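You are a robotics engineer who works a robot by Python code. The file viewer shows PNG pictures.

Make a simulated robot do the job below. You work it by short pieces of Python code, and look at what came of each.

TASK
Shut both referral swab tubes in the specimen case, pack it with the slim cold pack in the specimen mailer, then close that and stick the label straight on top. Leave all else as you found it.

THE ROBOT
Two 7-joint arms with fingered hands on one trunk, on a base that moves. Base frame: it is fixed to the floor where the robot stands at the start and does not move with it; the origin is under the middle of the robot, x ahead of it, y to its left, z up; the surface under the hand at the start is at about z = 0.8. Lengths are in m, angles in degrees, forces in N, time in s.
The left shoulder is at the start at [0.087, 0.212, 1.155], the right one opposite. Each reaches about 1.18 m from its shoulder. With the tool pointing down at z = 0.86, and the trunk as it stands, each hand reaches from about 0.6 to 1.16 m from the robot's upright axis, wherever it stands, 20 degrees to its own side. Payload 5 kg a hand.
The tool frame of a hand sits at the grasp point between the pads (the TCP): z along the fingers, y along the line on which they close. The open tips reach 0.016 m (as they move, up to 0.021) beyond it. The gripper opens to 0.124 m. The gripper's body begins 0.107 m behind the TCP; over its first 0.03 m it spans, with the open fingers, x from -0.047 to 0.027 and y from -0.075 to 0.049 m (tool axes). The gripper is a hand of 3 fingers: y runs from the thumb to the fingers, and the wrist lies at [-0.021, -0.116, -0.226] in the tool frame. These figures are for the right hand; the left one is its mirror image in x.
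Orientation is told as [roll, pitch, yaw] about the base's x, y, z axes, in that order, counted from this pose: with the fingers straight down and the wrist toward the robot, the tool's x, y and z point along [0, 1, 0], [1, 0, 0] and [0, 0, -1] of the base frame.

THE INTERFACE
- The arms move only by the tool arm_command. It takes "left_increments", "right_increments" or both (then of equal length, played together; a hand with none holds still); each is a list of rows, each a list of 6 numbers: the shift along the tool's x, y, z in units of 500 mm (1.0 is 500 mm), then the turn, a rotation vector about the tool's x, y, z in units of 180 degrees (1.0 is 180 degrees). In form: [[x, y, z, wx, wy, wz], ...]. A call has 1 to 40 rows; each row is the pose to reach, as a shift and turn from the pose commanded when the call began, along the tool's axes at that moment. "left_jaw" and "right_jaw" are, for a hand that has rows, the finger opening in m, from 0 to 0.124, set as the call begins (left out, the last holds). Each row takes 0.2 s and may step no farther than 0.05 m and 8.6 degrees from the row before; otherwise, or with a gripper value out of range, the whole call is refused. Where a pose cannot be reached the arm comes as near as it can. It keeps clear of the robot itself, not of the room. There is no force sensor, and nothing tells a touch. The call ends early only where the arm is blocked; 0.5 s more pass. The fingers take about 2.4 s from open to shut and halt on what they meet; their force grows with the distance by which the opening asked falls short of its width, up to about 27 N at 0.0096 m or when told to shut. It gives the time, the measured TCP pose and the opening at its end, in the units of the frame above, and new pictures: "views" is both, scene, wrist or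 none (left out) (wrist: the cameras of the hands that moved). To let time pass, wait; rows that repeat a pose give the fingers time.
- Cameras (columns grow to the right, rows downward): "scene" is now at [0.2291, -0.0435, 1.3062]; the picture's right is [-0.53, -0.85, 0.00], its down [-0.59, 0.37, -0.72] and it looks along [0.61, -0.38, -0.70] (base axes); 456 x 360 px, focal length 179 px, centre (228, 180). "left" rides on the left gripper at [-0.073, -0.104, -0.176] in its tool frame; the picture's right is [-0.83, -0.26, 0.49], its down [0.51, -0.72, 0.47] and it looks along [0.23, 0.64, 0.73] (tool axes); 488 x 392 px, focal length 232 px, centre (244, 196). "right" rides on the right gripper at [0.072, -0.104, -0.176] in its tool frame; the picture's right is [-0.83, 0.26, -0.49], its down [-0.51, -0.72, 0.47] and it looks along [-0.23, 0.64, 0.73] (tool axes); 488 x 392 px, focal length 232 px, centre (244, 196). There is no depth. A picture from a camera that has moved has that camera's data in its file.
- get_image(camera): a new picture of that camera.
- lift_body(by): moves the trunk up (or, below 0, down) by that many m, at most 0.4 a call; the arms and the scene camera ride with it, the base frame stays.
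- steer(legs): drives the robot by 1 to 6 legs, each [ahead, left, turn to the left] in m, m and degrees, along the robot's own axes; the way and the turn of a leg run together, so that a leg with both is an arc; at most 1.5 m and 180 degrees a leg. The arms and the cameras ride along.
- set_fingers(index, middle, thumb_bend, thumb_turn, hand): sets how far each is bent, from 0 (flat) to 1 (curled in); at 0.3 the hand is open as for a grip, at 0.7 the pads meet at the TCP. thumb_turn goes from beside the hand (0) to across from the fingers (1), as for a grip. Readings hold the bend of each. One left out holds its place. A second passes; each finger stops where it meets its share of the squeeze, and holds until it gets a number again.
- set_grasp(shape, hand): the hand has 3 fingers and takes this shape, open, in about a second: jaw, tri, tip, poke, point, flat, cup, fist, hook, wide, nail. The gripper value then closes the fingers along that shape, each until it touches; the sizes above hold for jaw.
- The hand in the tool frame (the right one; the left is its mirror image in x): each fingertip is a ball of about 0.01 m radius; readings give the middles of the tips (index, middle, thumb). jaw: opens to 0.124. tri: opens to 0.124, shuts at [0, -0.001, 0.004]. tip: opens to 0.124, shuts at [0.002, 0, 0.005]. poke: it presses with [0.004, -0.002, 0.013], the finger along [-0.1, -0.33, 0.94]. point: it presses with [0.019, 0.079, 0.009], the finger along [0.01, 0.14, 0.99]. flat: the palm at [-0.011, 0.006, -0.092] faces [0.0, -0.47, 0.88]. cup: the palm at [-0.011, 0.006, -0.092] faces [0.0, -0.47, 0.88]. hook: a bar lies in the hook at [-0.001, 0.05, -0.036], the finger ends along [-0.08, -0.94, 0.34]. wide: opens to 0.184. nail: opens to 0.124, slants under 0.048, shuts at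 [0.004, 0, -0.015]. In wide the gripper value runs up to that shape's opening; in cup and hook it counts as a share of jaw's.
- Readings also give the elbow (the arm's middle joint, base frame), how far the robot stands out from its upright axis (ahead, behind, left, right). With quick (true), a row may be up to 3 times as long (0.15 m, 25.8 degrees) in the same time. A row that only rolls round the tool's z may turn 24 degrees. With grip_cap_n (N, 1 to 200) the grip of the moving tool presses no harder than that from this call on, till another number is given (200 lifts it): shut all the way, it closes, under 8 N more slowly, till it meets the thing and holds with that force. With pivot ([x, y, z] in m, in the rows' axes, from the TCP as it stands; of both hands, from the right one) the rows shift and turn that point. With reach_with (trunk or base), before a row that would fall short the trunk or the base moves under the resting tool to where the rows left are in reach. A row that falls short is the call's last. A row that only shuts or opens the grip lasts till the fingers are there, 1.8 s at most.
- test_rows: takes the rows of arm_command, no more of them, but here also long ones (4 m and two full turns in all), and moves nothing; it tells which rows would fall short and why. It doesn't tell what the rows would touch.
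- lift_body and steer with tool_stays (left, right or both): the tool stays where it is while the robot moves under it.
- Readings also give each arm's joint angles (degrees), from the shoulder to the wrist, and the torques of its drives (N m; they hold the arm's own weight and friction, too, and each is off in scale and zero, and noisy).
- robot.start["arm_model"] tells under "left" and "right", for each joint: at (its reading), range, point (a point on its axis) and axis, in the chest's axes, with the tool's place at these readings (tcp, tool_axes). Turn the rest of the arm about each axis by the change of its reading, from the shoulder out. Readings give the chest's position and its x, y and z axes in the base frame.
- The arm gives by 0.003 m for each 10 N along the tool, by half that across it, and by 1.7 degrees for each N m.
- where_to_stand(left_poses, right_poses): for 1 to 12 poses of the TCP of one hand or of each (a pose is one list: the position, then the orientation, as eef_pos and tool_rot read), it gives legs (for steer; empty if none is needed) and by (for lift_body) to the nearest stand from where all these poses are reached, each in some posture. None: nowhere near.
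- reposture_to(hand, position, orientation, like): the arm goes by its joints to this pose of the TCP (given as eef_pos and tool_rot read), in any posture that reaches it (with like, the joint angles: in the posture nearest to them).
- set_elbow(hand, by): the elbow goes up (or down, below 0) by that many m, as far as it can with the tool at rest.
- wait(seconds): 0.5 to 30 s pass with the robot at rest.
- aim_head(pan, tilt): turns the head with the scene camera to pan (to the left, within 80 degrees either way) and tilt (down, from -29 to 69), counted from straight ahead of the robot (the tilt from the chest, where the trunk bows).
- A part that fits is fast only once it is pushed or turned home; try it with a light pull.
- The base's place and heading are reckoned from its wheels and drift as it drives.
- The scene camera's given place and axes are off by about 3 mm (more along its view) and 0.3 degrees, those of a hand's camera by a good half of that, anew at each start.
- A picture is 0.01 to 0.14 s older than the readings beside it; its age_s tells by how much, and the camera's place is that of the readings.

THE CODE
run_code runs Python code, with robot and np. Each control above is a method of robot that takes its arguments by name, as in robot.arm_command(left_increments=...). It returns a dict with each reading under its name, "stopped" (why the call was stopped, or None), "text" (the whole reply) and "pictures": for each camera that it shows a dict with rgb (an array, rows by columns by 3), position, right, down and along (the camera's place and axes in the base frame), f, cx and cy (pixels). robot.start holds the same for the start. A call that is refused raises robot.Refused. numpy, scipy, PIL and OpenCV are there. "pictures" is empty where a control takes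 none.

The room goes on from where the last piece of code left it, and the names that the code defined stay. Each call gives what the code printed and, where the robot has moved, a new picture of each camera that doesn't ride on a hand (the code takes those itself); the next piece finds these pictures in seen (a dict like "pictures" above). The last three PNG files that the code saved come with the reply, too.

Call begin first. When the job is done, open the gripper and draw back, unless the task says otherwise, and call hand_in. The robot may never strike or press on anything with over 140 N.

Request:
begin()

```text
The code runs in /workdir/runs/start0.
clock: 0.0
left_eef_pos: [0.6903, -0.0223, 0.9848]
left_tool_rot: [0.1, 0.0, 0.0]
left_opening: 0.1237
left_shape: jaw
left_bend: [0.3, 0.3, 0.3, 0.97]
left_fingertips: [[-0.0091, 0.0719, 0.0045], [0.0162, 0.0715, 0.0049], [-0.0005, -0.0726, 0.0017]]
left_joint angles: [93.4, 20.1, -49.7, 118.2, 34.4, -115.2, 61.3]
left_joint torques: [50.71, -0.29, 15.08, 2.45, -1.02, 0.52, 0.48]
left_elbow: [0.4989, 0.3509, 0.9507]
right_eef_pos: [0.5174, -0.4917, 0.9777]
right_tool_rot: [0.0, -0.1, 0.0]
right_opening: 0.1236
right_shape: jaw
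right_bend: [0.3, 0.3, 0.3, 0.97]
right_fingertips: [[0.0092, 0.0716, 0.0039], [-0.0163, 0.0719, 0.0053], [0.0001, -0.0717, 0.0016]]
right_joint angles: [32.7, 146.2, -35.5, 132.4, 43.7, -1.0, 88.8]
right_joint torques: [14.16, 24.79, 7.63, -6.63, 0.11, 0.28, -0.09]
right_elbow: [0.1157, -0.4964, 1.5422]
trunk travel left (down, up): [-0.348, 0.215]
robot x, y, heading: [0.0003, 0.0002, -0.3]
stands out: [0.785, 0.285, 0.438, 0.594]
chest position: [0.0691, 0.0002, 1.1652]
chest axes: [[0.842, 0.0, -0.5395], [0.0, 1.0, 0.0], [0.5395, 0.0, 0.842]]
head pan, tilt: [-32.1, 44.3]
at 0 s; pictures: scene
```

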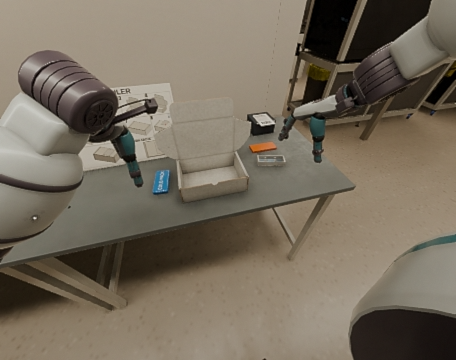

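```python
import numpy as np, cv2
from PIL import Image
print(robot.start.keys())
print(robot.start['text'])
print(robot.start['arm_model'])
def save(p,name,s=2):
    im=Image.fromarray(p['rgb'].astype(np.uint8)); im=im.resize((im.width*s,im.height*s),Image.LANCZOS); im.save(name)
for c in ['scene','left','right']:
    r=robot.get_image(camera=c)
    p=r['pictures'][c]
    print(c,{k:v for k,v in p.items() if k!='rgb'})
    save(p,c+'.png',3 if c=='scene' else 2)
```

```text
dict_keys(['stopped', 'text', 'clock', 'left_eef_pos', 'left_tool_rot', 'left_opening', 'left_shape', 'left_bend', 'left_fingertips', 'left_joint angles', 'left_joint torques', 'left_elbow', 'right_eef_pos', 'right_tool_rot', 'right_opening', 'right_shape', 'right_bend', 'right_fingertips', 'right_joint angles', 'right_joint torques', 'right_elbow', 'trunk travel left (down, up)', 'robot x, y, heading', 'stands out', 'chest position', 'chest axes', 'head pan, tilt', 'pictures', 'arm_model'])
clock: 0.0
left_eef_pos: [0.6903, -0.0223, 0.9848]
left_tool_rot: [0.1, 0.0, 0.0]
left_opening: 0.1237
left_shape: jaw
left_bend: [0.3, 0.3, 0.3, 0.97]
left_fingertips: [[-0.0091, 0.0719, 0.0045], [0.0162, 0.0715, 0.0049], [-0.0005, -0.0726, 0.0017]]
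left_joint angles: [93.4, 20.1, -49.7, 118.2, 34.4, -115.2, 61.3]
left_joint torques: [50.71, -0.29, 15.08, 2.45, -1.02, 0.52, 0.48]
left_elbow: [0.4989, 0.3509, 0.9507]
right_eef_pos: [0.5174, -0.4917, 0.9777]
right_tool_rot: [0.0, -0.1, 0.0]
right_opening: 0.1236
right_shape: jaw
right_bend: [0.3, 0.3, 0.3, 0.97]
right_fingertips: [[0.0092, 0.0716, 0.0039], [-0.0163, 0.0719, 0.0053], [0.0001, -0.0717, 0.0016]]
right_joint angles: [32.7, 146.2, -35.5, 132.4, 43.7, -1.0, 88.8]
right_joint torques: [14.16, 24.79, 7.63, -6.63, 0.11, 0.28, -0.09]
right_elbow: [0.1157, -0.4964, 1.5422]
trunk travel left (down, up): [-0.348, 0.215]
robot x, y, heading: [0.0003, 0.0002, -0.3]
stands out: [0.785, 0.285, 0.438, 0.594]
chest position: [0.0691, 0.0002, 1.1652]
chest axes: [[0.842, 0.0, -0.5395], [0.0, 1.0, 0.0], [0.5395, 0.0, 0.842]]
head pan, tilt: [-32.1, 44.3]
{'left': {'at': [93.42, 20.15, -49.69, 118.25, 34.4, -115.17, 61.27], 'range': [[-66.0, 170.0], [-23.0, 147.0], [-147.0, 147.0], [2.0, 144.0], [-164.0, 164.0], [-115.0, 115.0], [-172.0, 172.0]], 'point': [[0.02, 0.1279, 0.0], [0.02, 0.2117, 0.0], [0.1545, 0.2612, 0.008], [0.4763, 0.3508, 0.0506], [0.4749, 0.2374, 0.1422], [0.4009, -0.001, 0.3091], [0.4525, -0.0009, 0.29]], 'axis': [[0.0, -1.0, 0.0], [-0.0597, 0.0, 0.9982], [-0.9371, -0.3444, -0.056], [0.2679, -0.6073, -0.7479], [0.2466, 0.7937, -0.5561], [-0.305, -0.4811, -0.8219], [-0.9374, -0.0006, 0.3483]], 'slides': [False, False, False, False, False, False, False], 'tcp': [0.62, -0.0222, 0.1816], 'tool_axes': [[-0.0008, 1.0, -0.0003], [0.8423, 0.0008, 0.539], [0.539, 0.0002, -0.8423]]}, 'right': {'at': [32.7, 146.19, -35.52, 132.35, 43.74, -1.04, 88.83], 'range': [[-66.0, 170.0], [-23.0, 147.0], [-147.0, 147.0], [2.0, 144.0], [-164.0, 164.0], [-115.0, 115.0], [-172.0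, 172.0]], 'point': [[0.02, -0.128, 0.0], [0.02, -0.2117, 0.0], [-0.0444, -0.2916, 0.1003], [-0.1639, -0.4953, 0.3405], [-0.0225, -0.5192, 0.3141], [0.259, -0.5137, 0.2098], [0.3106, -0.5137, 0.1907]], 'axis': [[0.0, -1.0, 0.0], [-0.8415, 0.0, -0.5403], [-0.4489, -0.5564, 0.6992], [0.2443, 0.6762, 0.695], [0.9376, 0.0181, -0.3472], [0.3475, -0.0206, 0.9375], [0.9377, 0.0, -0.3476]], 'slides': [False, False, False, False, False, False, False], 'tcp': [0.4782, -0.4924, 0.0824], 'tool_axes': [[0.0, 1.0, 0.0002], [0.8419, -0.0001, 0.5397], [0.5397, 0.0001, -0.8419]]}}
scene {'position': array([ 0.2291, -0.0435,  1.3062]), 'right': array([-0.5309, -0.8474,  0.    ]), 'down': array([-0.5917,  0.3707, -0.7159]), 'along': array([ 0.6066, -0.3801, -0.6982]), 'f': 179.2, 'cx': 228.0, 'cy': 180.0, 'age_s': 0.034}
left {'position': array([ 0.5858, -0.0959,  1.1616]), 'right': array([-0.2613, -0.8297, -0.4934]), 'down': array([-0.7217,  0.5073, -0.4708]), 'along': array([ 0.6409,  0.2331, -0.7314]), 'f': 232.2, 'cx': 244.0, 'cy': 196.0, 'age_s': 0.051}
right {'position': array([ 0.4118, -0.4187,  1.1551]), 'right': array([ 0.261 , -0.8301,  0.4928]), 'down': array([-0.7213, -0.507 , -0.4719]), 'along': array([ 0.6416, -0.2322, -0.7311]), 'f': 232.2, 'cx': 244.0, 'cy': 196.0, 'age_s': 0.043}
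at 0 s; pictures: scene.png, left.png, right.png
```

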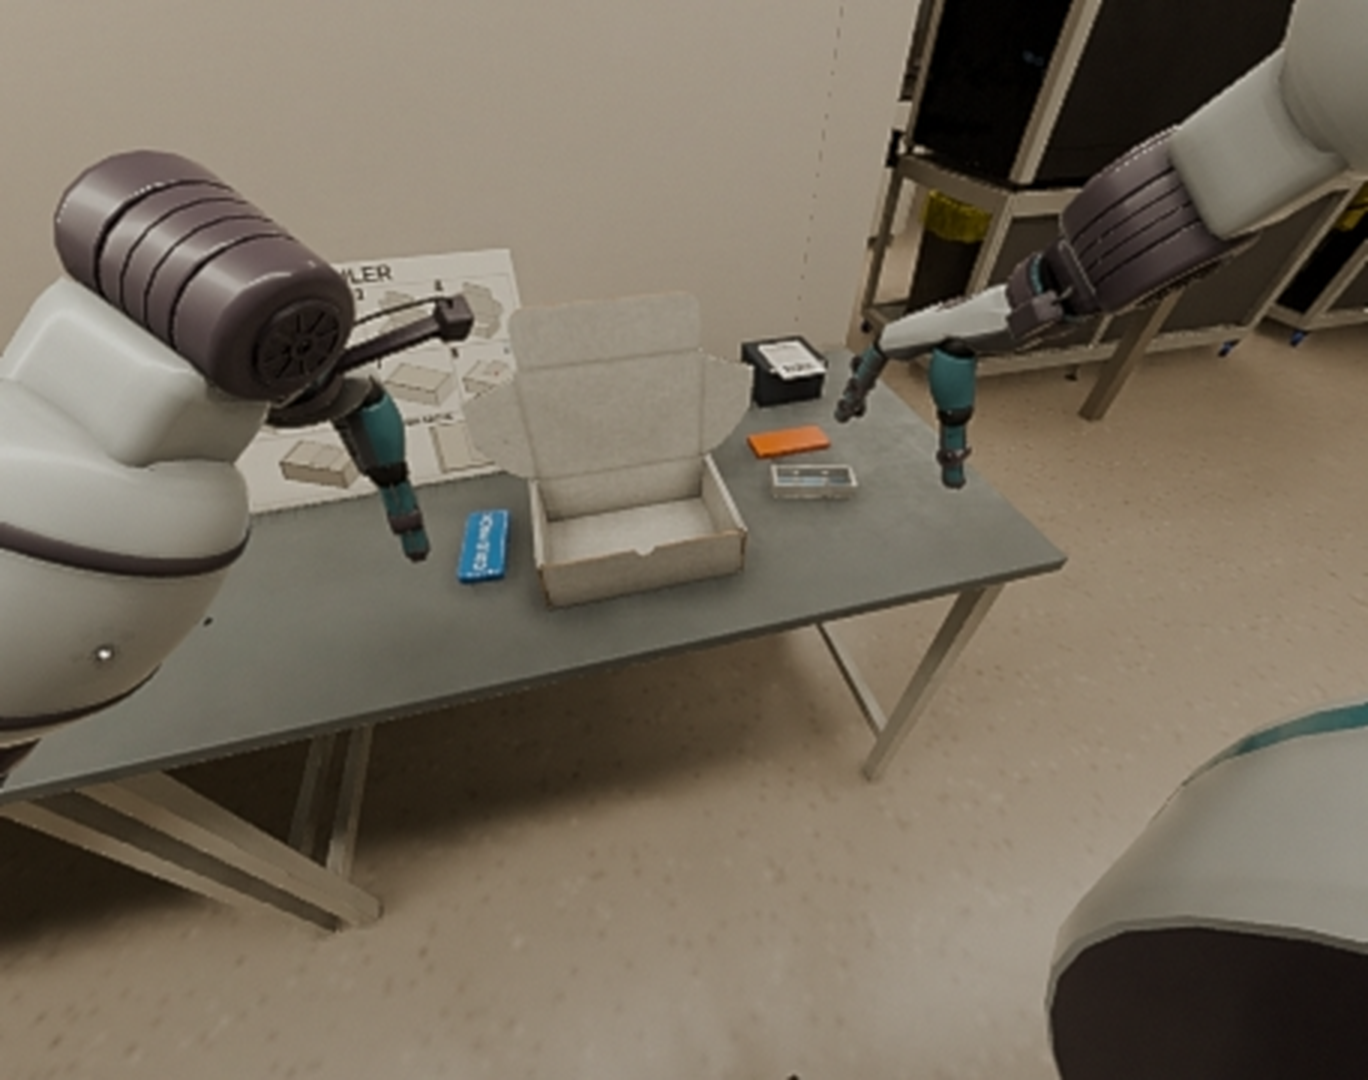

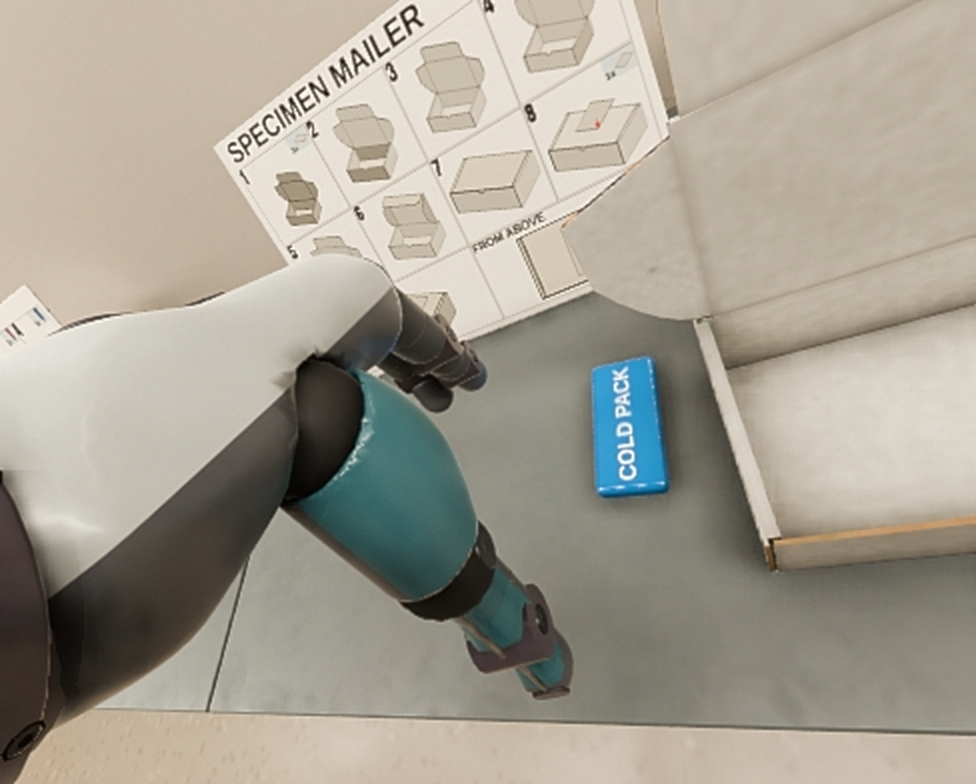

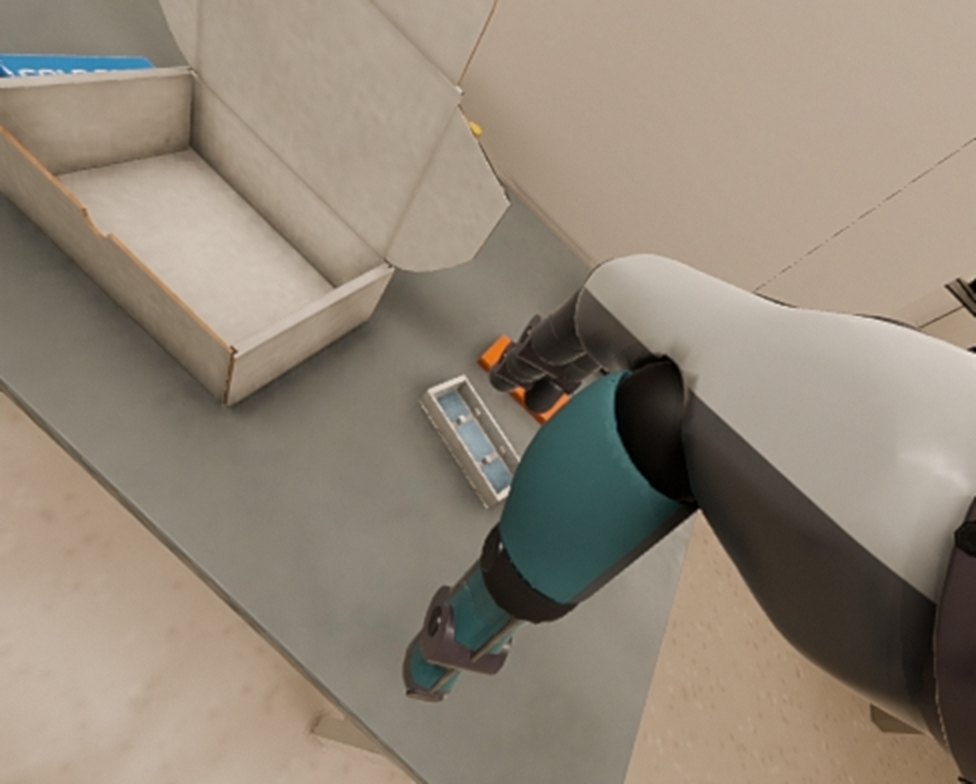

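```python
from scipy.spatial.transform import Rotation as Rot
R0=np.array([[0,1,0],[1,0,0],[0,0,-1.]]).T
def rpy2R(r): return Rot.from_euler('xyz',r,degrees=True).as_matrix()@R0
def R2rpy(R): return Rot.from_matrix(R@R0.T).as_euler('xyz',degrees=True)
def ray(p,u,v):
    d=p['along']+p['right']*(u-p['cx'])/p['f']+p['down']*(v-p['cy'])/p['f']
    return d/np.linalg.norm(d)
def hit(p,u,v,z):
    d=ray(p,u,v); return p['position']+d*(z-p['position'][2])/d[2]
def proj(p,X):
    d=np.array(X)-p['position']; z=d@p['along']
    return np.stack([p['cx']+p['f']*(d@p['right'])/z,p['cy']+p['f']*(d@p['down'])/z],-1)
def tri(*obs):
    A=np.zeros((3,3));b=np.zeros(3)
    for p,u,v in obs:
        d=ray(p,u,v);M=np.eye(3)-np.outer(d,d);A+=M;b+=M@p['position']
    X=np.linalg.solve(A,b)
    return X,[np.round(proj(p,X)-[u,v],1) for p,u,v in obs]
np.set_printoptions(precision=4,suppress=True)
P={}
for c in ['scene','left','right']:
    P[c+'0']=robot.get_image(camera=c)['pictures'][c]
for i,(pan,tilt) in enumerate([(0,25),(35,25),(-35,15)]):
    r=robot.aim_head(pan=pan,tilt=tilt); P['h%d'%i]=r['pictures']['scene']; save(P['h%d'%i],'h%d.png'%i,3)
```

```text
at 5 s; pictures: scene, h0.png, h1.png, h2.png
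```

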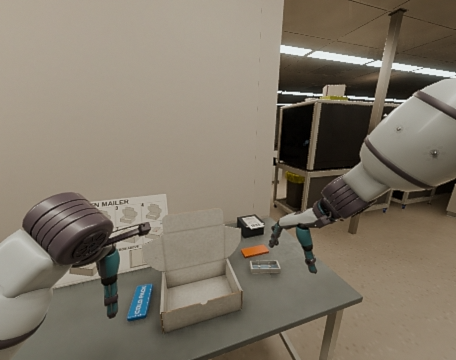

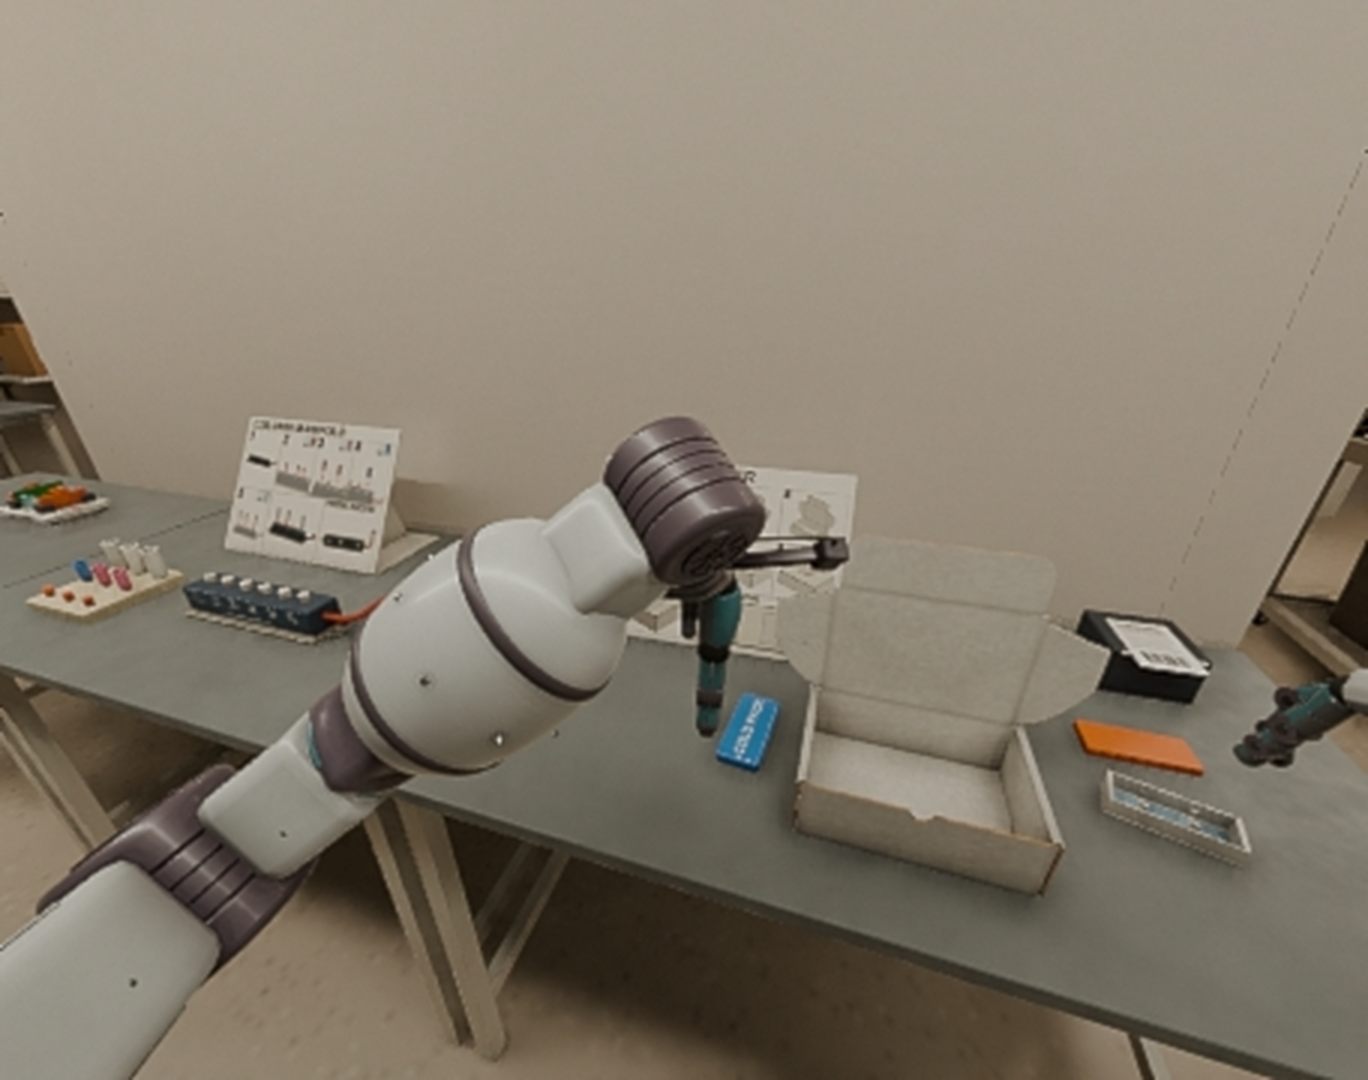

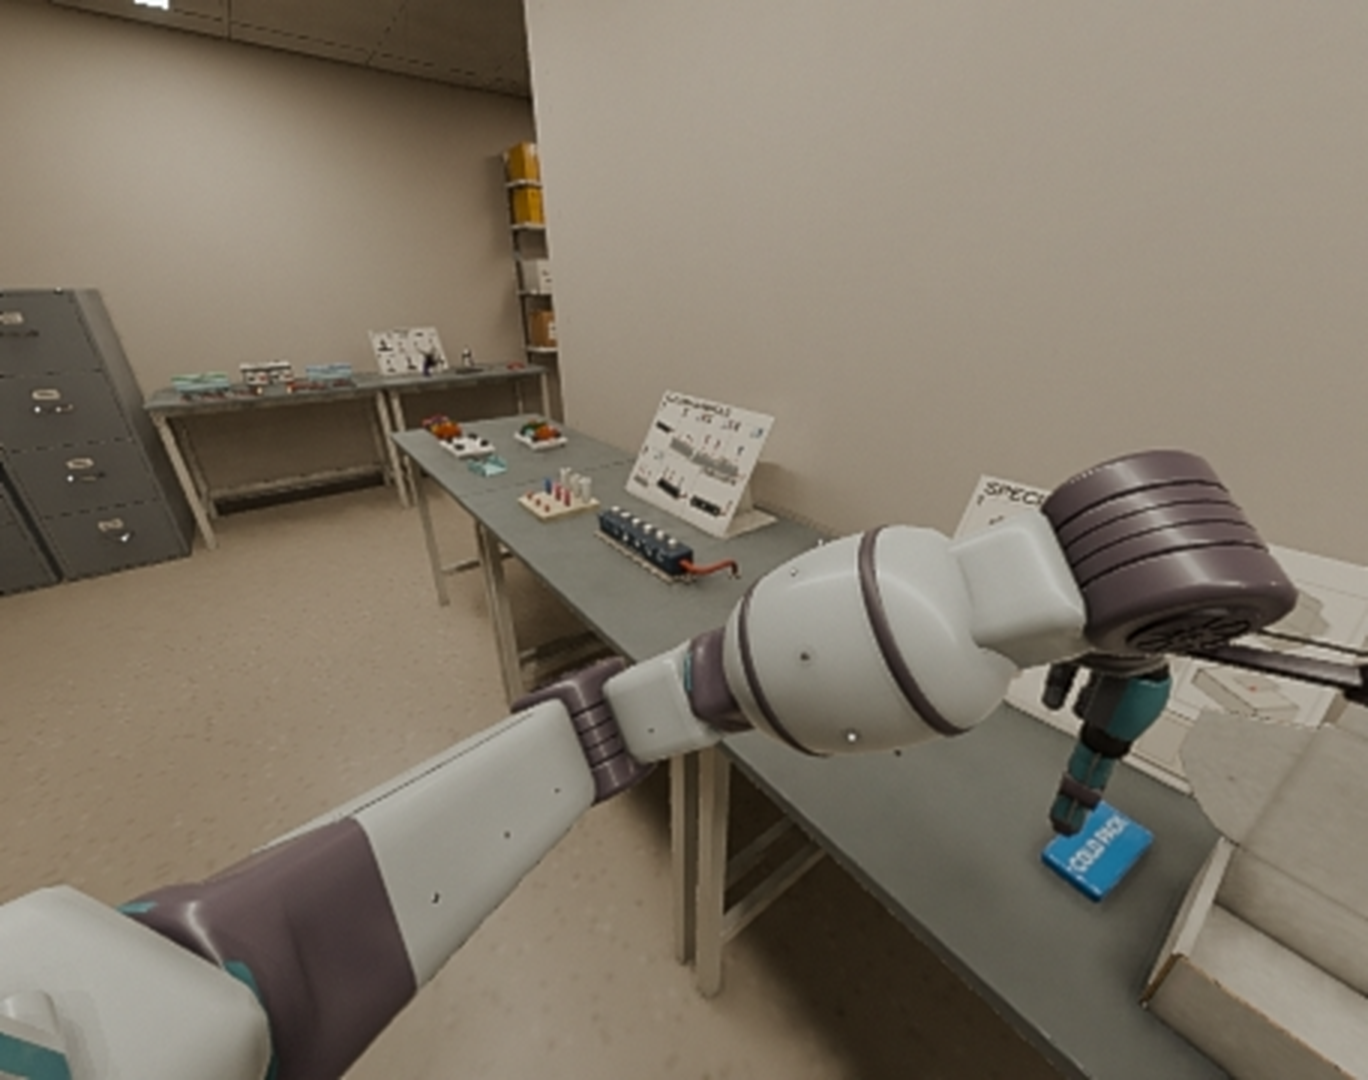

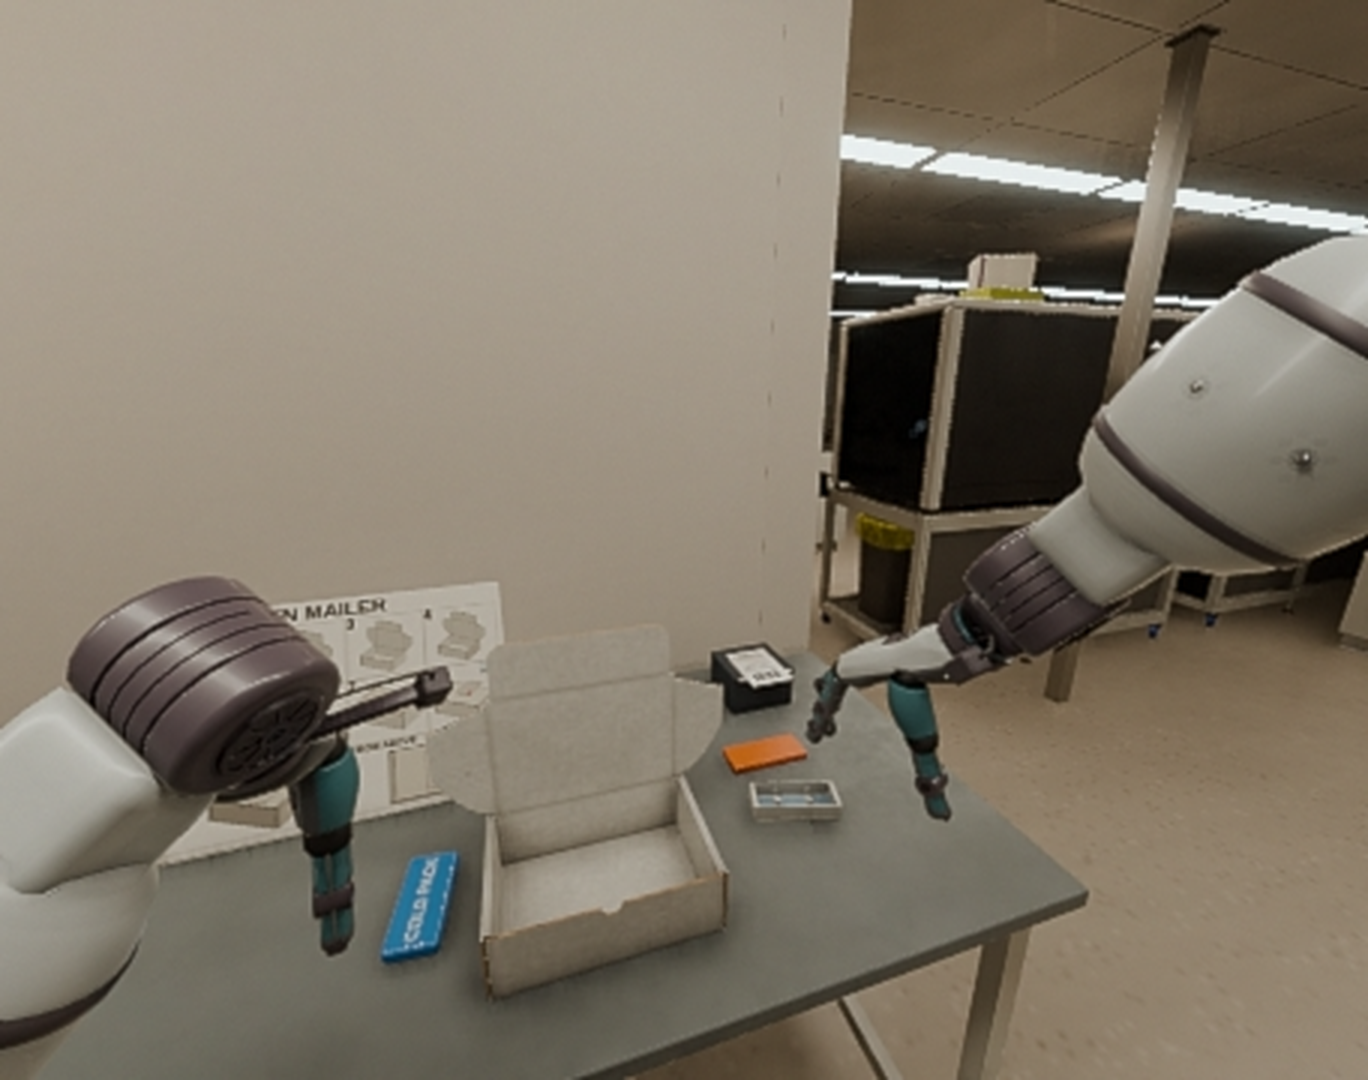

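```python
s0,l0,r0=P['scene0'],P['left0'],P['right0']
def T(*a):
    X,e=tri(*a); print(X,e); return X
print('box FR top'); T((s0,746/3,531/3),(r0,233/2,350/2))
print('box FR bot'); T((s0,742/3,571/3),(r0,227/2,405/2))
print('box FL top'); T((s0,541/3,568/3),(l0,772/2,541/2))
print('box FL bot'); T((s0,550/3,606/3),(l0,775/2,571/2))
print('box BR top'); T((s0,708/3,455/3),(r0,390/2,265/2))
print('box BL top'); T((s0,531/3,479/3),(l0,700/2,320/2),(r0,190/2,68/2))
print('lid R top'); T((s0,702/3,348/3),(r0,461/2,92/2))
print('lid L top'); T((s0,519/3,371/3),(l0,672/2,120/2))
for n,(u,v) in dict(tabFR=(1066,560),tabF=(0,797),tabBR=(850,345),cold1=(458,581),cold2=(503,577),cold3=(509,510),case1=(773,499),case2=(857,497),lid1=(757,458),lid2=(830,447),lab1=(760,407),lab2=(823,398),poster1=(250,515),poster2=(490,475)).items():
    print(n,hit(s0,u/3,v/3,0.8))
```

```text
box FR top
[ 0.5718 -0.3422  0.8828] [array([ 0., -0.]), array([-0.,  0.])]
box FR bot
[ 0.5724 -0.3444  0.8119] [array([0.2, 0.2]), array([ 0.2, -0.7])]
box FL top
[ 0.6453 -0.1223  0.8792] [array([ 0.1, -0. ]), array([-0.2,  0.1])]
box FL bot
[ 0.6425 -0.1198  0.8185] [array([-0.1,  0. ]), array([ 0.2, -0.1])]
box BR top
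[ 0.7158 -0.3871  0.8833] [array([0.2, 0.4]), array([ 0.4, -0.8])]
box BL top
[ 0.788  -0.1672  0.8824] [array([0.6, 1.1]), array([-0.5, -1.1]), array([ 0.2, -2.1])]
lid R top
[ 0.7239 -0.3784  1.0287] [array([0.1, 1. ]), array([ 1.8, -2.4])]
lid L top
[ 0.7836 -0.1788  1.0296] [array([-0.5,  0.7]), array([ 1.6, -3.6])]
tabFR [ 0.3739 -0.7198  0.8   ]
tabF [0.7152 0.3823 0.8   ]
tabBR [ 0.9878 -0.9395  0.8   ]
cold1 [ 0.7567 -0.0405  0.8   ]
cold2 [ 0.7334 -0.0904  0.8   ]
cold3 [ 0.8539 -0.1396  0.8   ]
case1 [ 0.6726 -0.475   0.8   ]
case2 [ 0.6106 -0.5825  0.8   ]
lid1 [ 0.766  -0.5176  0.8   ]
lid2 [ 0.7269 -0.6378  0.8   ]
lab1 [ 0.8877 -0.6182  0.8   ]
lab2 [ 0.8512 -0.7366  0.8   ]
poster1 [1.0381 0.1748 0.8   ]
poster2 [ 0.9489 -0.1421  0.8   ]
at 5 s; pictures: none, as the robot has not moved
```

```python
from scipy.spatial.transform import Slerp
last=robot.get_image(camera='scene')
print(last['text'][:600])
state={}
def upd(r):
    global last
    if 'left_eef_pos' in r: last=r
    return r
upd(robot.wait(seconds=0.5))
def meas(h): return np.array(last[h+'_eef_pos']),rpy2R(last[h+'_tool_rot'])
cmd={h:meas(h) for h in ['left','right']}
def sync(hs=('left','right')):
    for h in hs: cmd[h]=meas(h)
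def interp(p0,Ra,p1,Rb,step,rstep,n=None):
    ang=np.degrees(np.linalg.norm(Rot.from_matrix(Ra.T@Rb).as_rotvec()))
    if n is None: n=max(1,int(np.ceil(max(np.linalg.norm(p1-p0)/step,ang/rstep))))
    rv=Rot.from_matrix(Ra.T@Rb).as_rotvec()
    return [(p0+(p1-p0)*k/n,Ra@Rot.from_rotvec(rv*k/n).as_matrix()) for k in range(1,n+1)]
def torows(h,poses):
    p0,Ra=cmd[h]
    return [list(Ra.T@(p-p0)/0.5)+list(Rot.from_matrix(Ra.T@R).as_rotvec()/np.pi) for p,R in poses]
def show(h):
    print(h,'pos',np.array(last[h+'_eef_pos']),'rot',last[h+'_tool_rot'],'open',last[h+'_opening'],'err',np.round((meas(h)[0]-cmd[h][0])*1000,1),'J',last[h+'_joint angles'])
def play(paths,jaw=None,quiet=False,**kw):
    # paths: dict hand -> list of poses
    n=max(len(v) for v in paths.values())
    paths={h:list(v)+[v[-1]]*(n-len(v)) for h,v in paths.items()}
    for i in range(0,n,40):
        a=dict(kw)
        for h,v in paths.items():
            a[h+'_increments']=[[float(x) for x in r] for r in torows(h,v[i:i+40])]
            if jaw is not None and i==0:
                j=jaw.get(h) if isinstance(jaw,dict) else jaw
                if j is not None: a[h+'_jaw']=float(j)
        r=upd(robot.arm_command(**a))
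        if r['stopped']:
            print('STOPPED',r['stopped']); sync(paths.keys()); break
        for h,v in paths.items(): cmd[h]=v[i:i+40][-1]
    if not quiet:
        for h in paths: show(h)
    return r
def asR(R,h):
    if R is None: return cmd[h][1]
    R=np.array(R,float)
    return rpy2R(R) if R.shape==(3,) else R
def path(h,wps,step=0.03,rstep=6):
    p0,Ra=cmd[h]; out=[]
    for p,R in wps:
        p=p0 if p is None else np.array(p,float); R=Ra if R is None else asR(R,h)
        out+=interp(p0,Ra,p,R,step,rstep); p0,Ra=p,R
    return out
def move(h,p=None,R=None,step=0.03,rstep=6,jaw=None,**kw):
    return play({h:path(h,[(p,R)],step,rstep)},jaw=jaw,**kw)
def rel(h,d,**kw): return move(h,cmd[h][0]+np.array(d),**kw)
def test(h,wps,step=0.04,rstep=8):
    pa=path(h,wps,step,rstep)
    if len(pa)>40: pa=[pa[int(i)] for i in np.linspace(0,len(pa)-1,40)]
    r=robot.test_rows(**{h+'_increments':[[float(x) for x in r] for r in torows(h,pa)]})
    print(r['text']); return r
def pic(c,name=None,s=2,sv=True):
    p=robot.get_image(camera=c)['pictures'][c]
    if name: P[name]=p
    if sv: save(p,(name or c)+'.png',s)
    return p
def crop(p,box,name,s=6,grid=10):
    x0,y0,x1,y1=box
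    im=cv2.resize(p['rgb'][y0:y1,x0:x1].astype(np.uint8),None,fx=s,fy=s,interpolation=cv2.INTER_CUBIC)
    if grid:
        for x in range((x0//grid+1)*grid,x1,grid):
            X=int((x-x0)*s); cv2.line(im,(X,0),(X,8),(255,0,0),1); cv2.putText(im,str(x),(X-12,20),0,0.4,(255,0,0),1)
        for y in range((y0//grid+1)*grid,y1,grid):
            Y=int((y-y0)*s); cv2.line(im,(0,Y),(8,Y),(255,0,0),1); cv2.putText(im,str(y),(10,Y+4),0,0.4,(255,0,0),1)
    Image.fromarray(im).save(name)
test('left',[([0.70,0.1,1.15],[0,0,-18])])
test('right',[([0.6,-0.45,1.15],[0,0,-18])])
```

```text
taken
every row is in reach
left fingertips at the last pose, as now bent (base frame): [[0.764, 0.07, 1.146], [0.773, 0.093, 1.145], [0.631, 0.123, 1.148]]
every row is in reach
right fingertips at the last pose, as now bent (base frame): [[0.67, -0.464, 1.146], [0.663, -0.488, 1.145], [0.531, -0.428, 1.148]]
at 5 s; pictures: scene
```

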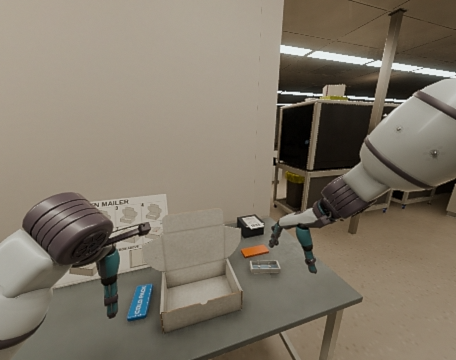

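```python
play({'left':path('left',[([0.70,0.2,1.15],[0,0,0])]),'right':path('right',[([0.65,-0.35,1.15],[0,0,0])])})
r=upd(robot.steer(legs=[[0,0,-18]])); print(r['text']); sync()
r=upd(robot.aim_head(pan=0,tilt=40))
pic('scene','s1',3);pic('left','l1');pic('right','r1')
```

```text
left pos [0.6989 0.199  1.1496] rot [0.1, 0.0, 0.0] open 0.1237 err [-1.1 -1.  -0.4] J [115.7, 49.4, -51.5, 116.8, 66.6, -103.7, 55.1]
right pos [ 0.6494 -0.3495  1.1518] rot [0.0, -0.1, 0.0] open 0.1237 err [-0.6  0.5  1.8] J [28.4, 133.0, 10.1, 119.9, 104.4, -42.7, 43.7]
clock: 10.4
left_eef_pos: [0.7283, -0.0248, 1.1493]
left_tool_rot: [0.1, 0.1, -18.0]
left_opening: 0.1237
left_shape: jaw
left_bend: [0.3, 0.3, 0.3, 0.97]
left_fingertips: [[-0.0091, 0.0719, 0.0045], [0.0162, 0.0715, 0.0049], [-0.0005, -0.0726, 0.0017]]
left_joint angles: [115.7, 49.4, -51.5, 116.8, 66.6, -103.7, 55.1]
left_joint torques: [45.89, 2.25, 16.96, -3.95, -0.81, 0.57, 0.54]
left_elbow: [0.5696, 0.402, 1.1346]
right_eef_pos: [0.5105, -0.5311, 1.1512]
right_tool_rot: [0.0, 0.0, -17.8]
right_opening: 0.1237
right_shape: jaw
right_bend: [0.3, 0.3, 0.3, 0.97]
right_fingertips: [[0.0092, 0.0716, 0.0039], [-0.0163, 0.0719, 0.0053], [0.0001, -0.0717, 0.0016]]
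right_joint angles: [28.5, 133.0, 10.1, 120.0, 104.4, -42.7, 43.8]
right_joint torques: [19.74, 22.42, 13.14, -9.61, -0.37, 1.03, -0.09]
right_elbow: [-0.0304, -0.5773, 1.4826]
trunk travel left (down, up): [-0.349, 0.215]
robot x, y, heading: [0.0032, -0.0011, -17.8]
stands out: [0.796, 0.285, 0.651, 0.652]
chest position: [0.0671, -0.02, 1.1665]
chest axes: [[0.8012, -0.2596, -0.5392], [0.3077, 0.9515, -0.0009], [0.5133, -0.1652, 0.8422]]
head pan, tilt: [-35.0, 14.9]
at 12 s; pictures: scene, s1.png, l1.png, r1.png
```

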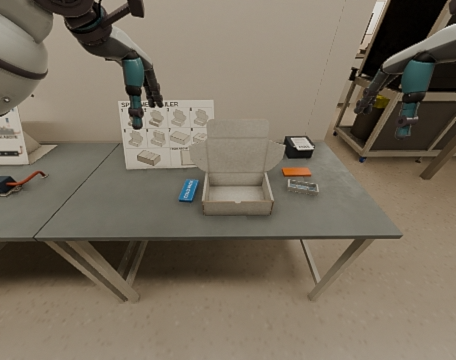

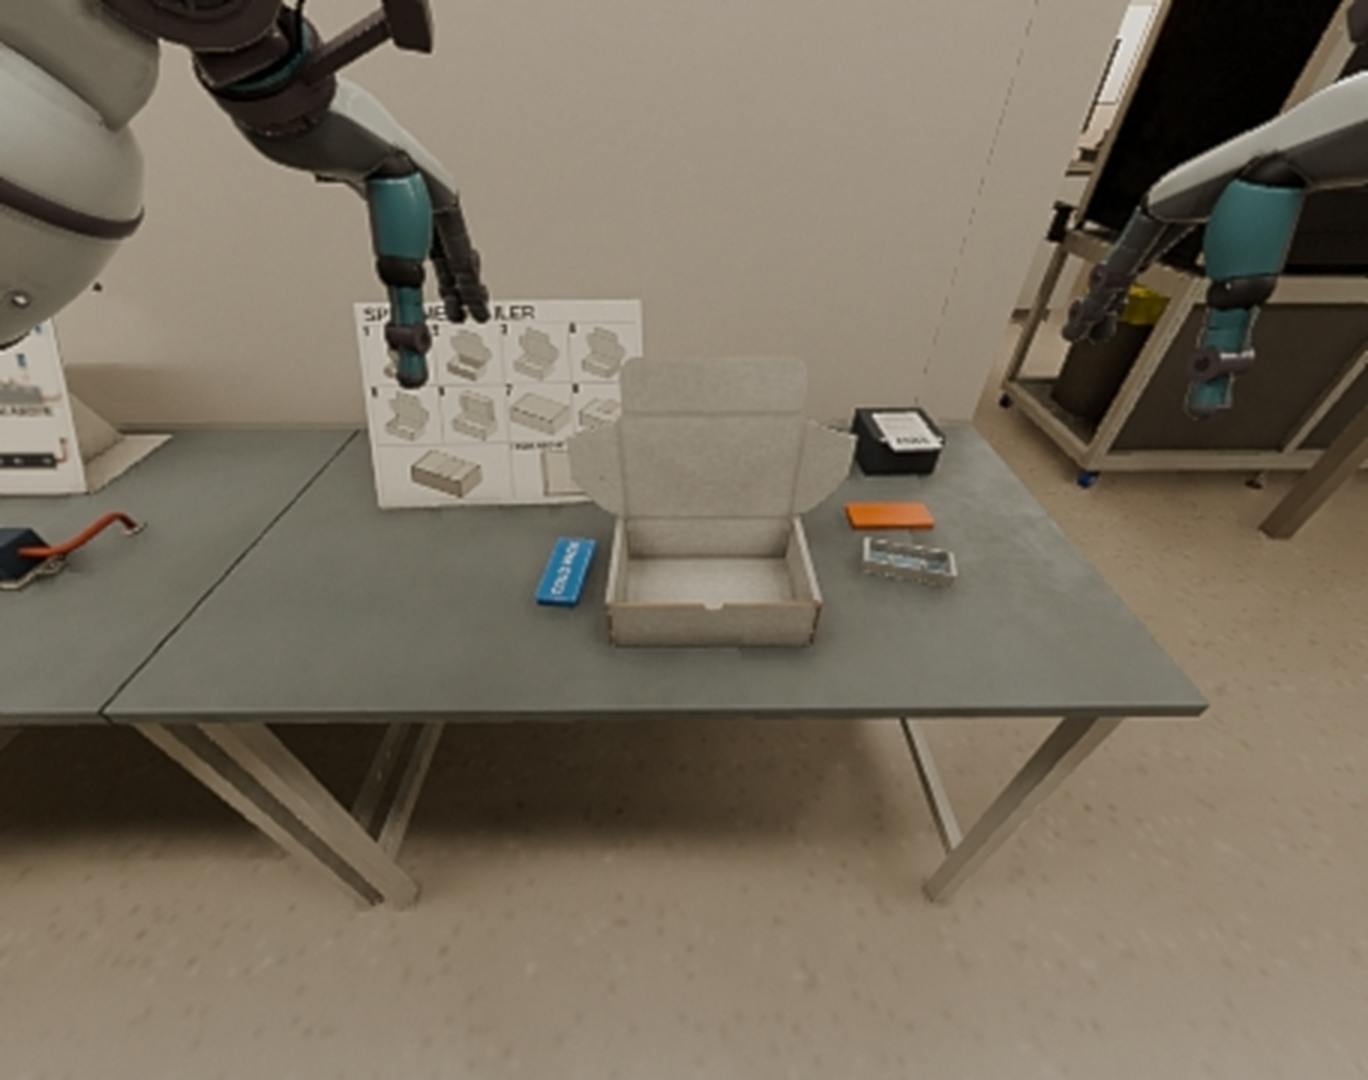

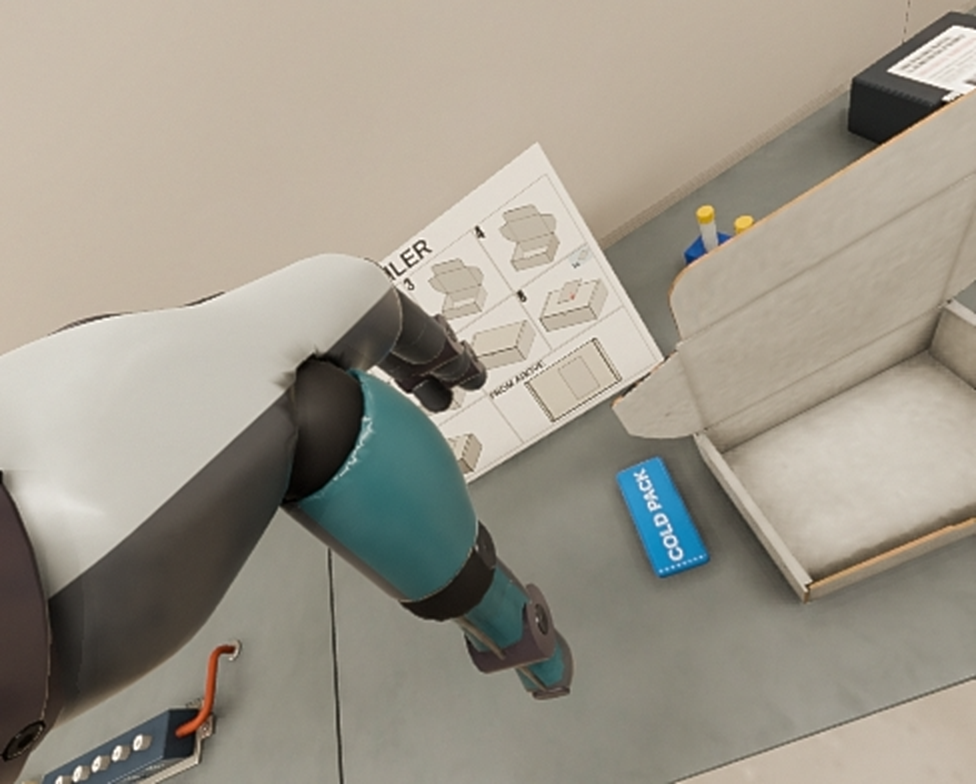

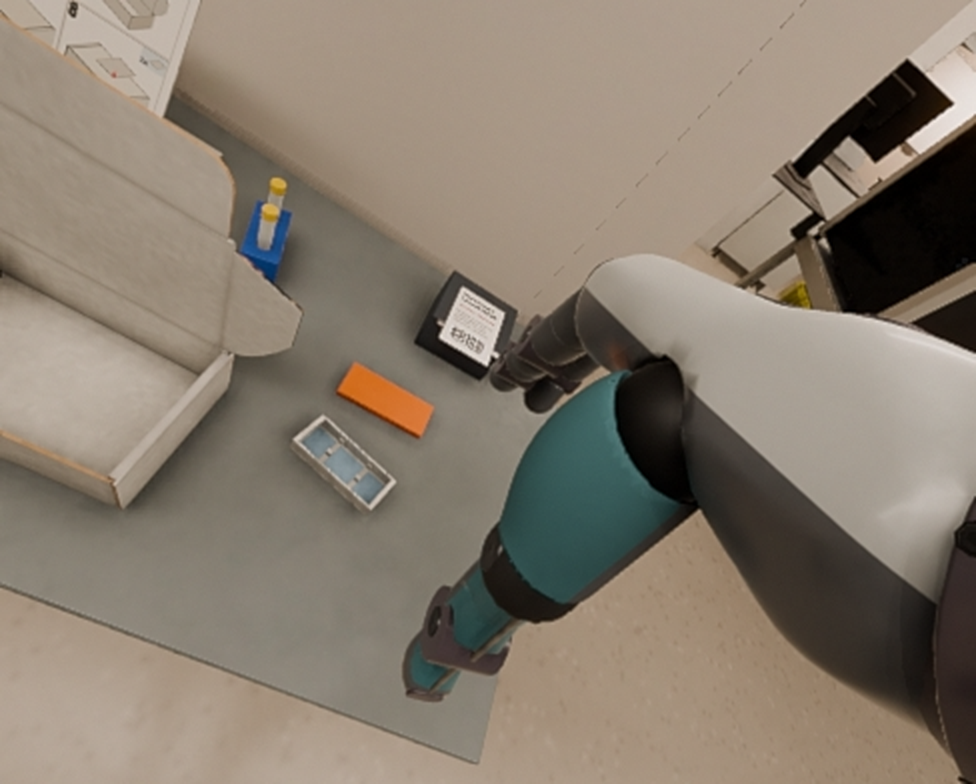

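```python
Q=Rot.from_euler('z',18,degrees=True).as_matrix()
def toW(p):
    if p.get('W'): return p
    q=dict(p); 
    for k in ['position','right','down','along']: q[k]=Q@np.array(p[k])
    q['W']=True; return q
for k in P: P[k]=toW(P[k])
def meas(h): return Q@np.array(last[h+'_eef_pos']),Q@rpy2R(last[h+'_tool_rot'])
def show(h):
    p,R=meas(h)
    print(h,'pos',p,'rot',np.round(R2rpy(R),1),'open',last[h+'_opening'],'err',np.round((p-cmd[h][0])*1000,1),'J',last[h+'_joint angles'],'elb',np.round(Q@np.array(last[h+'_elbow']),2))
def pic(c,name=None,s=2,sv=True):
    p=toW(robot.get_image(camera=c)['pictures'][c])
    if name: P[name]=p
    if sv: save(p,(name or c)+'.png',s)
    return p
def tips(h):
    p,R=meas(h); return p+np.array(last[h+'_fingertips'])@R.T
def repost(h,p,R,like=None):
    R=asR(R,h); a=dict(hand=h,position=[float(x) for x in Q.T@np.array(p)],orientation=[float(x) for x in R2rpy(Q.T@R)])
    if like is not None: a['like']=[float(x) for x in like]
    r=upd(robot.reposture_to(**a)); sync([h]); 
    if r['stopped']: print('STOPPED',r['stopped'])
    show(h); return r
sync(); show('left'); show('right')
s1,l1,r1=P['s1'],P['l1'],P['r1']
print('tube far');T((l1,706/2,212/2),(r1,278/2,186/2))
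print('tube near');T((l1,744/2,222/2),(r1,270/2,212/2))
print('box FR top');T((s1,820/3,603/3),(r1,113/2,481/2))
print('box FR bot');T((s1,813/3,644/3),(r1,121/2,508/2))
print('box FL top');T((s1,608/3,605/3),(l1,808/2,588/2))
print('box BR top');T((s1,799/3,515/3),(r1,233/2,354/2))
print('box BL top');T((s1,620/3,517/3),(l1,695/2,433/2))
print('lid');T((s1,846/3,505/3),(r1,355/2,363/2));T((s1,929/3,504/3),(r1,434/2,405/2))
print('case');T((s1,866/3,538/3),(r1,323/2,416/2));T((s1,955/3,571/3),(r1,371/2,509/2))
print('label');T((s1,943/3,446/3),(r1,486/2,366/2))
print('poster'); T((s1,641/3,300/3),(l1,538/2,142/2))
print(hit(s1,380/3,506/3,0.812),hit(s1,360/3,430/3,0.812),hit(s1,972/3,420/3,0.812),hit(s1,1208/3,706/3,0.812),hit(s1,102/3,712/3,0.812))
```

```text
left pos [0.7001 0.1995 1.1486] rot [0.1 0.  0. ] open 0.1237 err [0. 0. 0.] J [115.7, 49.4, -51.5, 116.8, 66.6, -103.7, 55.1] elb [0.42 0.56 1.14]
right pos [ 0.6485 -0.3485  1.1507] rot [0.1 0.  0. ] open 0.1237 err [0. 0. 0.] J [28.5, 133.0, 10.1, 120.0, 104.4, -42.7, 43.8] elb [ 0.14 -0.56  1.48]
tube far
[ 1.0294 -0.0641  0.9035] [array([0.3, 0.6]), array([ 0.3, -0.5])]
tube near
[ 0.9835 -0.0813  0.9037] [array([0.4, 0.8]), array([ 0.5, -0.7])]
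box FR top
[ 0.6528 -0.1494  0.8807] [array([-0., -0.]), array([-0. ,  0.1])]
box FR bot
[ 0.651  -0.1513  0.8134] [array([-0.1, -0.1]), array([0.1, 0.4])]
box FL top
[0.6529 0.0831 0.8777] [array([ 0.2, -0.1]), array([-0.3,  0.3])]
box BR top
[ 0.8028 -0.1515  0.8861] [array([0.3, 0.3]), array([-0.2, -0.8])]
box BL top
[0.8045 0.0847 0.8828] [array([-0.2,  0.1]), array([ 0.3, -0.4])]
lid
[ 0.9151 -0.2512  0.8204] [array([0.2, 0.2]), array([-0.1, -0.4])]
[ 0.9079 -0.3697  0.8317] [array([-0.7, -0.5]), array([0.3, 1.4])]
case
[ 0.8178 -0.254   0.8349] [array([0.3, 0.3]), array([-0.2, -0.6])]
[ 0.7441 -0.3482  0.841 ] [array([0.6, 0.4]), array([-0.4, -1. ])]
label
[ 0.9631 -0.396   0.896 ] [array([0.3, 0.3]), array([-0.2, -0.6])]
poster
[1.0765 0.0642 1.0748] [array([-0.3,  0.3]), array([ 0.2, -0.9])]
[0.9257 0.477  0.812 ] [1.1715 0.6218 0.812 ] [ 1.2116 -0.5697  0.812 ] [ 0.5683 -0.5556  0.812 ] [0.5615 0.6112 0.812 ]
at 12 s; pictures: none, as the robot has not moved
```

```python
CAM={'left':np.array([-0.073,-0.104,-0.176]),'right':np.array([0.072,-0.104,-0.176])}
CR={}
for h,k in [('left','l1'),('right','r1')]:
    p,R=meas(h); q=P[k]
    CAM[h]=R.T@(q['position']-p); CR[h]=R.T@np.stack([q['right'],q['down'],q['along']],1); print(CAM[h],CR[h].T)
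def lookpos(h,R,target,u,v,dist):
    R=asR(R,h); d=R@CR[h]@np.array([(u-244)/232.2,(v-196)/232.2,1]); d/=np.linalg.norm(d)
    return np.array(target)-d*dist-R@CAM[h]
pl=lookpos('left',[0,-20,15],[1.0,0.27,0.94],340,130,0.38); print(pl)
pr=lookpos('right',[0,15,0],[0.83,-0.31,0.82],140,190,0.27); print(pr)
test('left',[(pl,[0,-20,15])]); test('right',[(pr,[0,15,0])])
```

```text
[-0.0726 -0.1026 -0.1787] [[-0.8311 -0.2599  0.4917]
 [ 0.5053 -0.7222  0.4724]
 [ 0.2324  0.6411  0.7315]]
[ 0.0734 -0.1029 -0.1776] [[-0.8303  0.2611 -0.4923]
 [-0.5067 -0.7216  0.4717]
 [-0.2321  0.6411  0.7315]]
[0.7934 0.3794 0.9768]
[ 0.8142 -0.4211  0.8801]
every row is in reach
left fingertips at the last pose, as now bent (base frame): [[0.939, 0.103, 0.998], [0.941, 0.128, 0.998], [0.804, 0.119, 0.951]]
every row is in reach
right fingertips at the last pose, as now bent (base frame): [[0.713, -0.665, 0.858], [0.706, -0.689, 0.857], [0.579, -0.631, 0.897]]
at 12 s; pictures: scene
```

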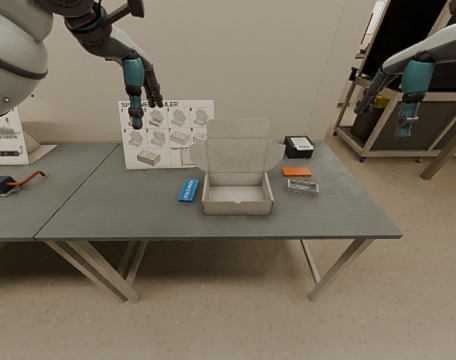

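```python
play({'left':path('left',[(pl,[0,-20,15])]),'right':path('right',[(pr+[0,0,0.025],[0,15,0])])})
pic('left','l2',3);pic('right','r2',3)
```

```text
left pos [0.7941 0.3791 0.9799] rot [  0.1 -19.9  14.8] open 0.1237 err [ 0.7 -0.2  3.1] J [93.7, 67.0, -55.9, 117.2, 33.4, -73.2, 63.7] elb [0.28 0.64 1.07]
right pos [ 0.8171 -0.4175  0.904 ] rot [ 0.1 15.1 -0. ] open 0.1238 err [ 2.9  3.5 -1.1] J [-18.5, 135.1, 25.8, 87.5, 111.9, -40.3, 25.3] elb [ 0.38 -0.54  1.35]
at 15 s; pictures: scene, l2.png, r2.png
```

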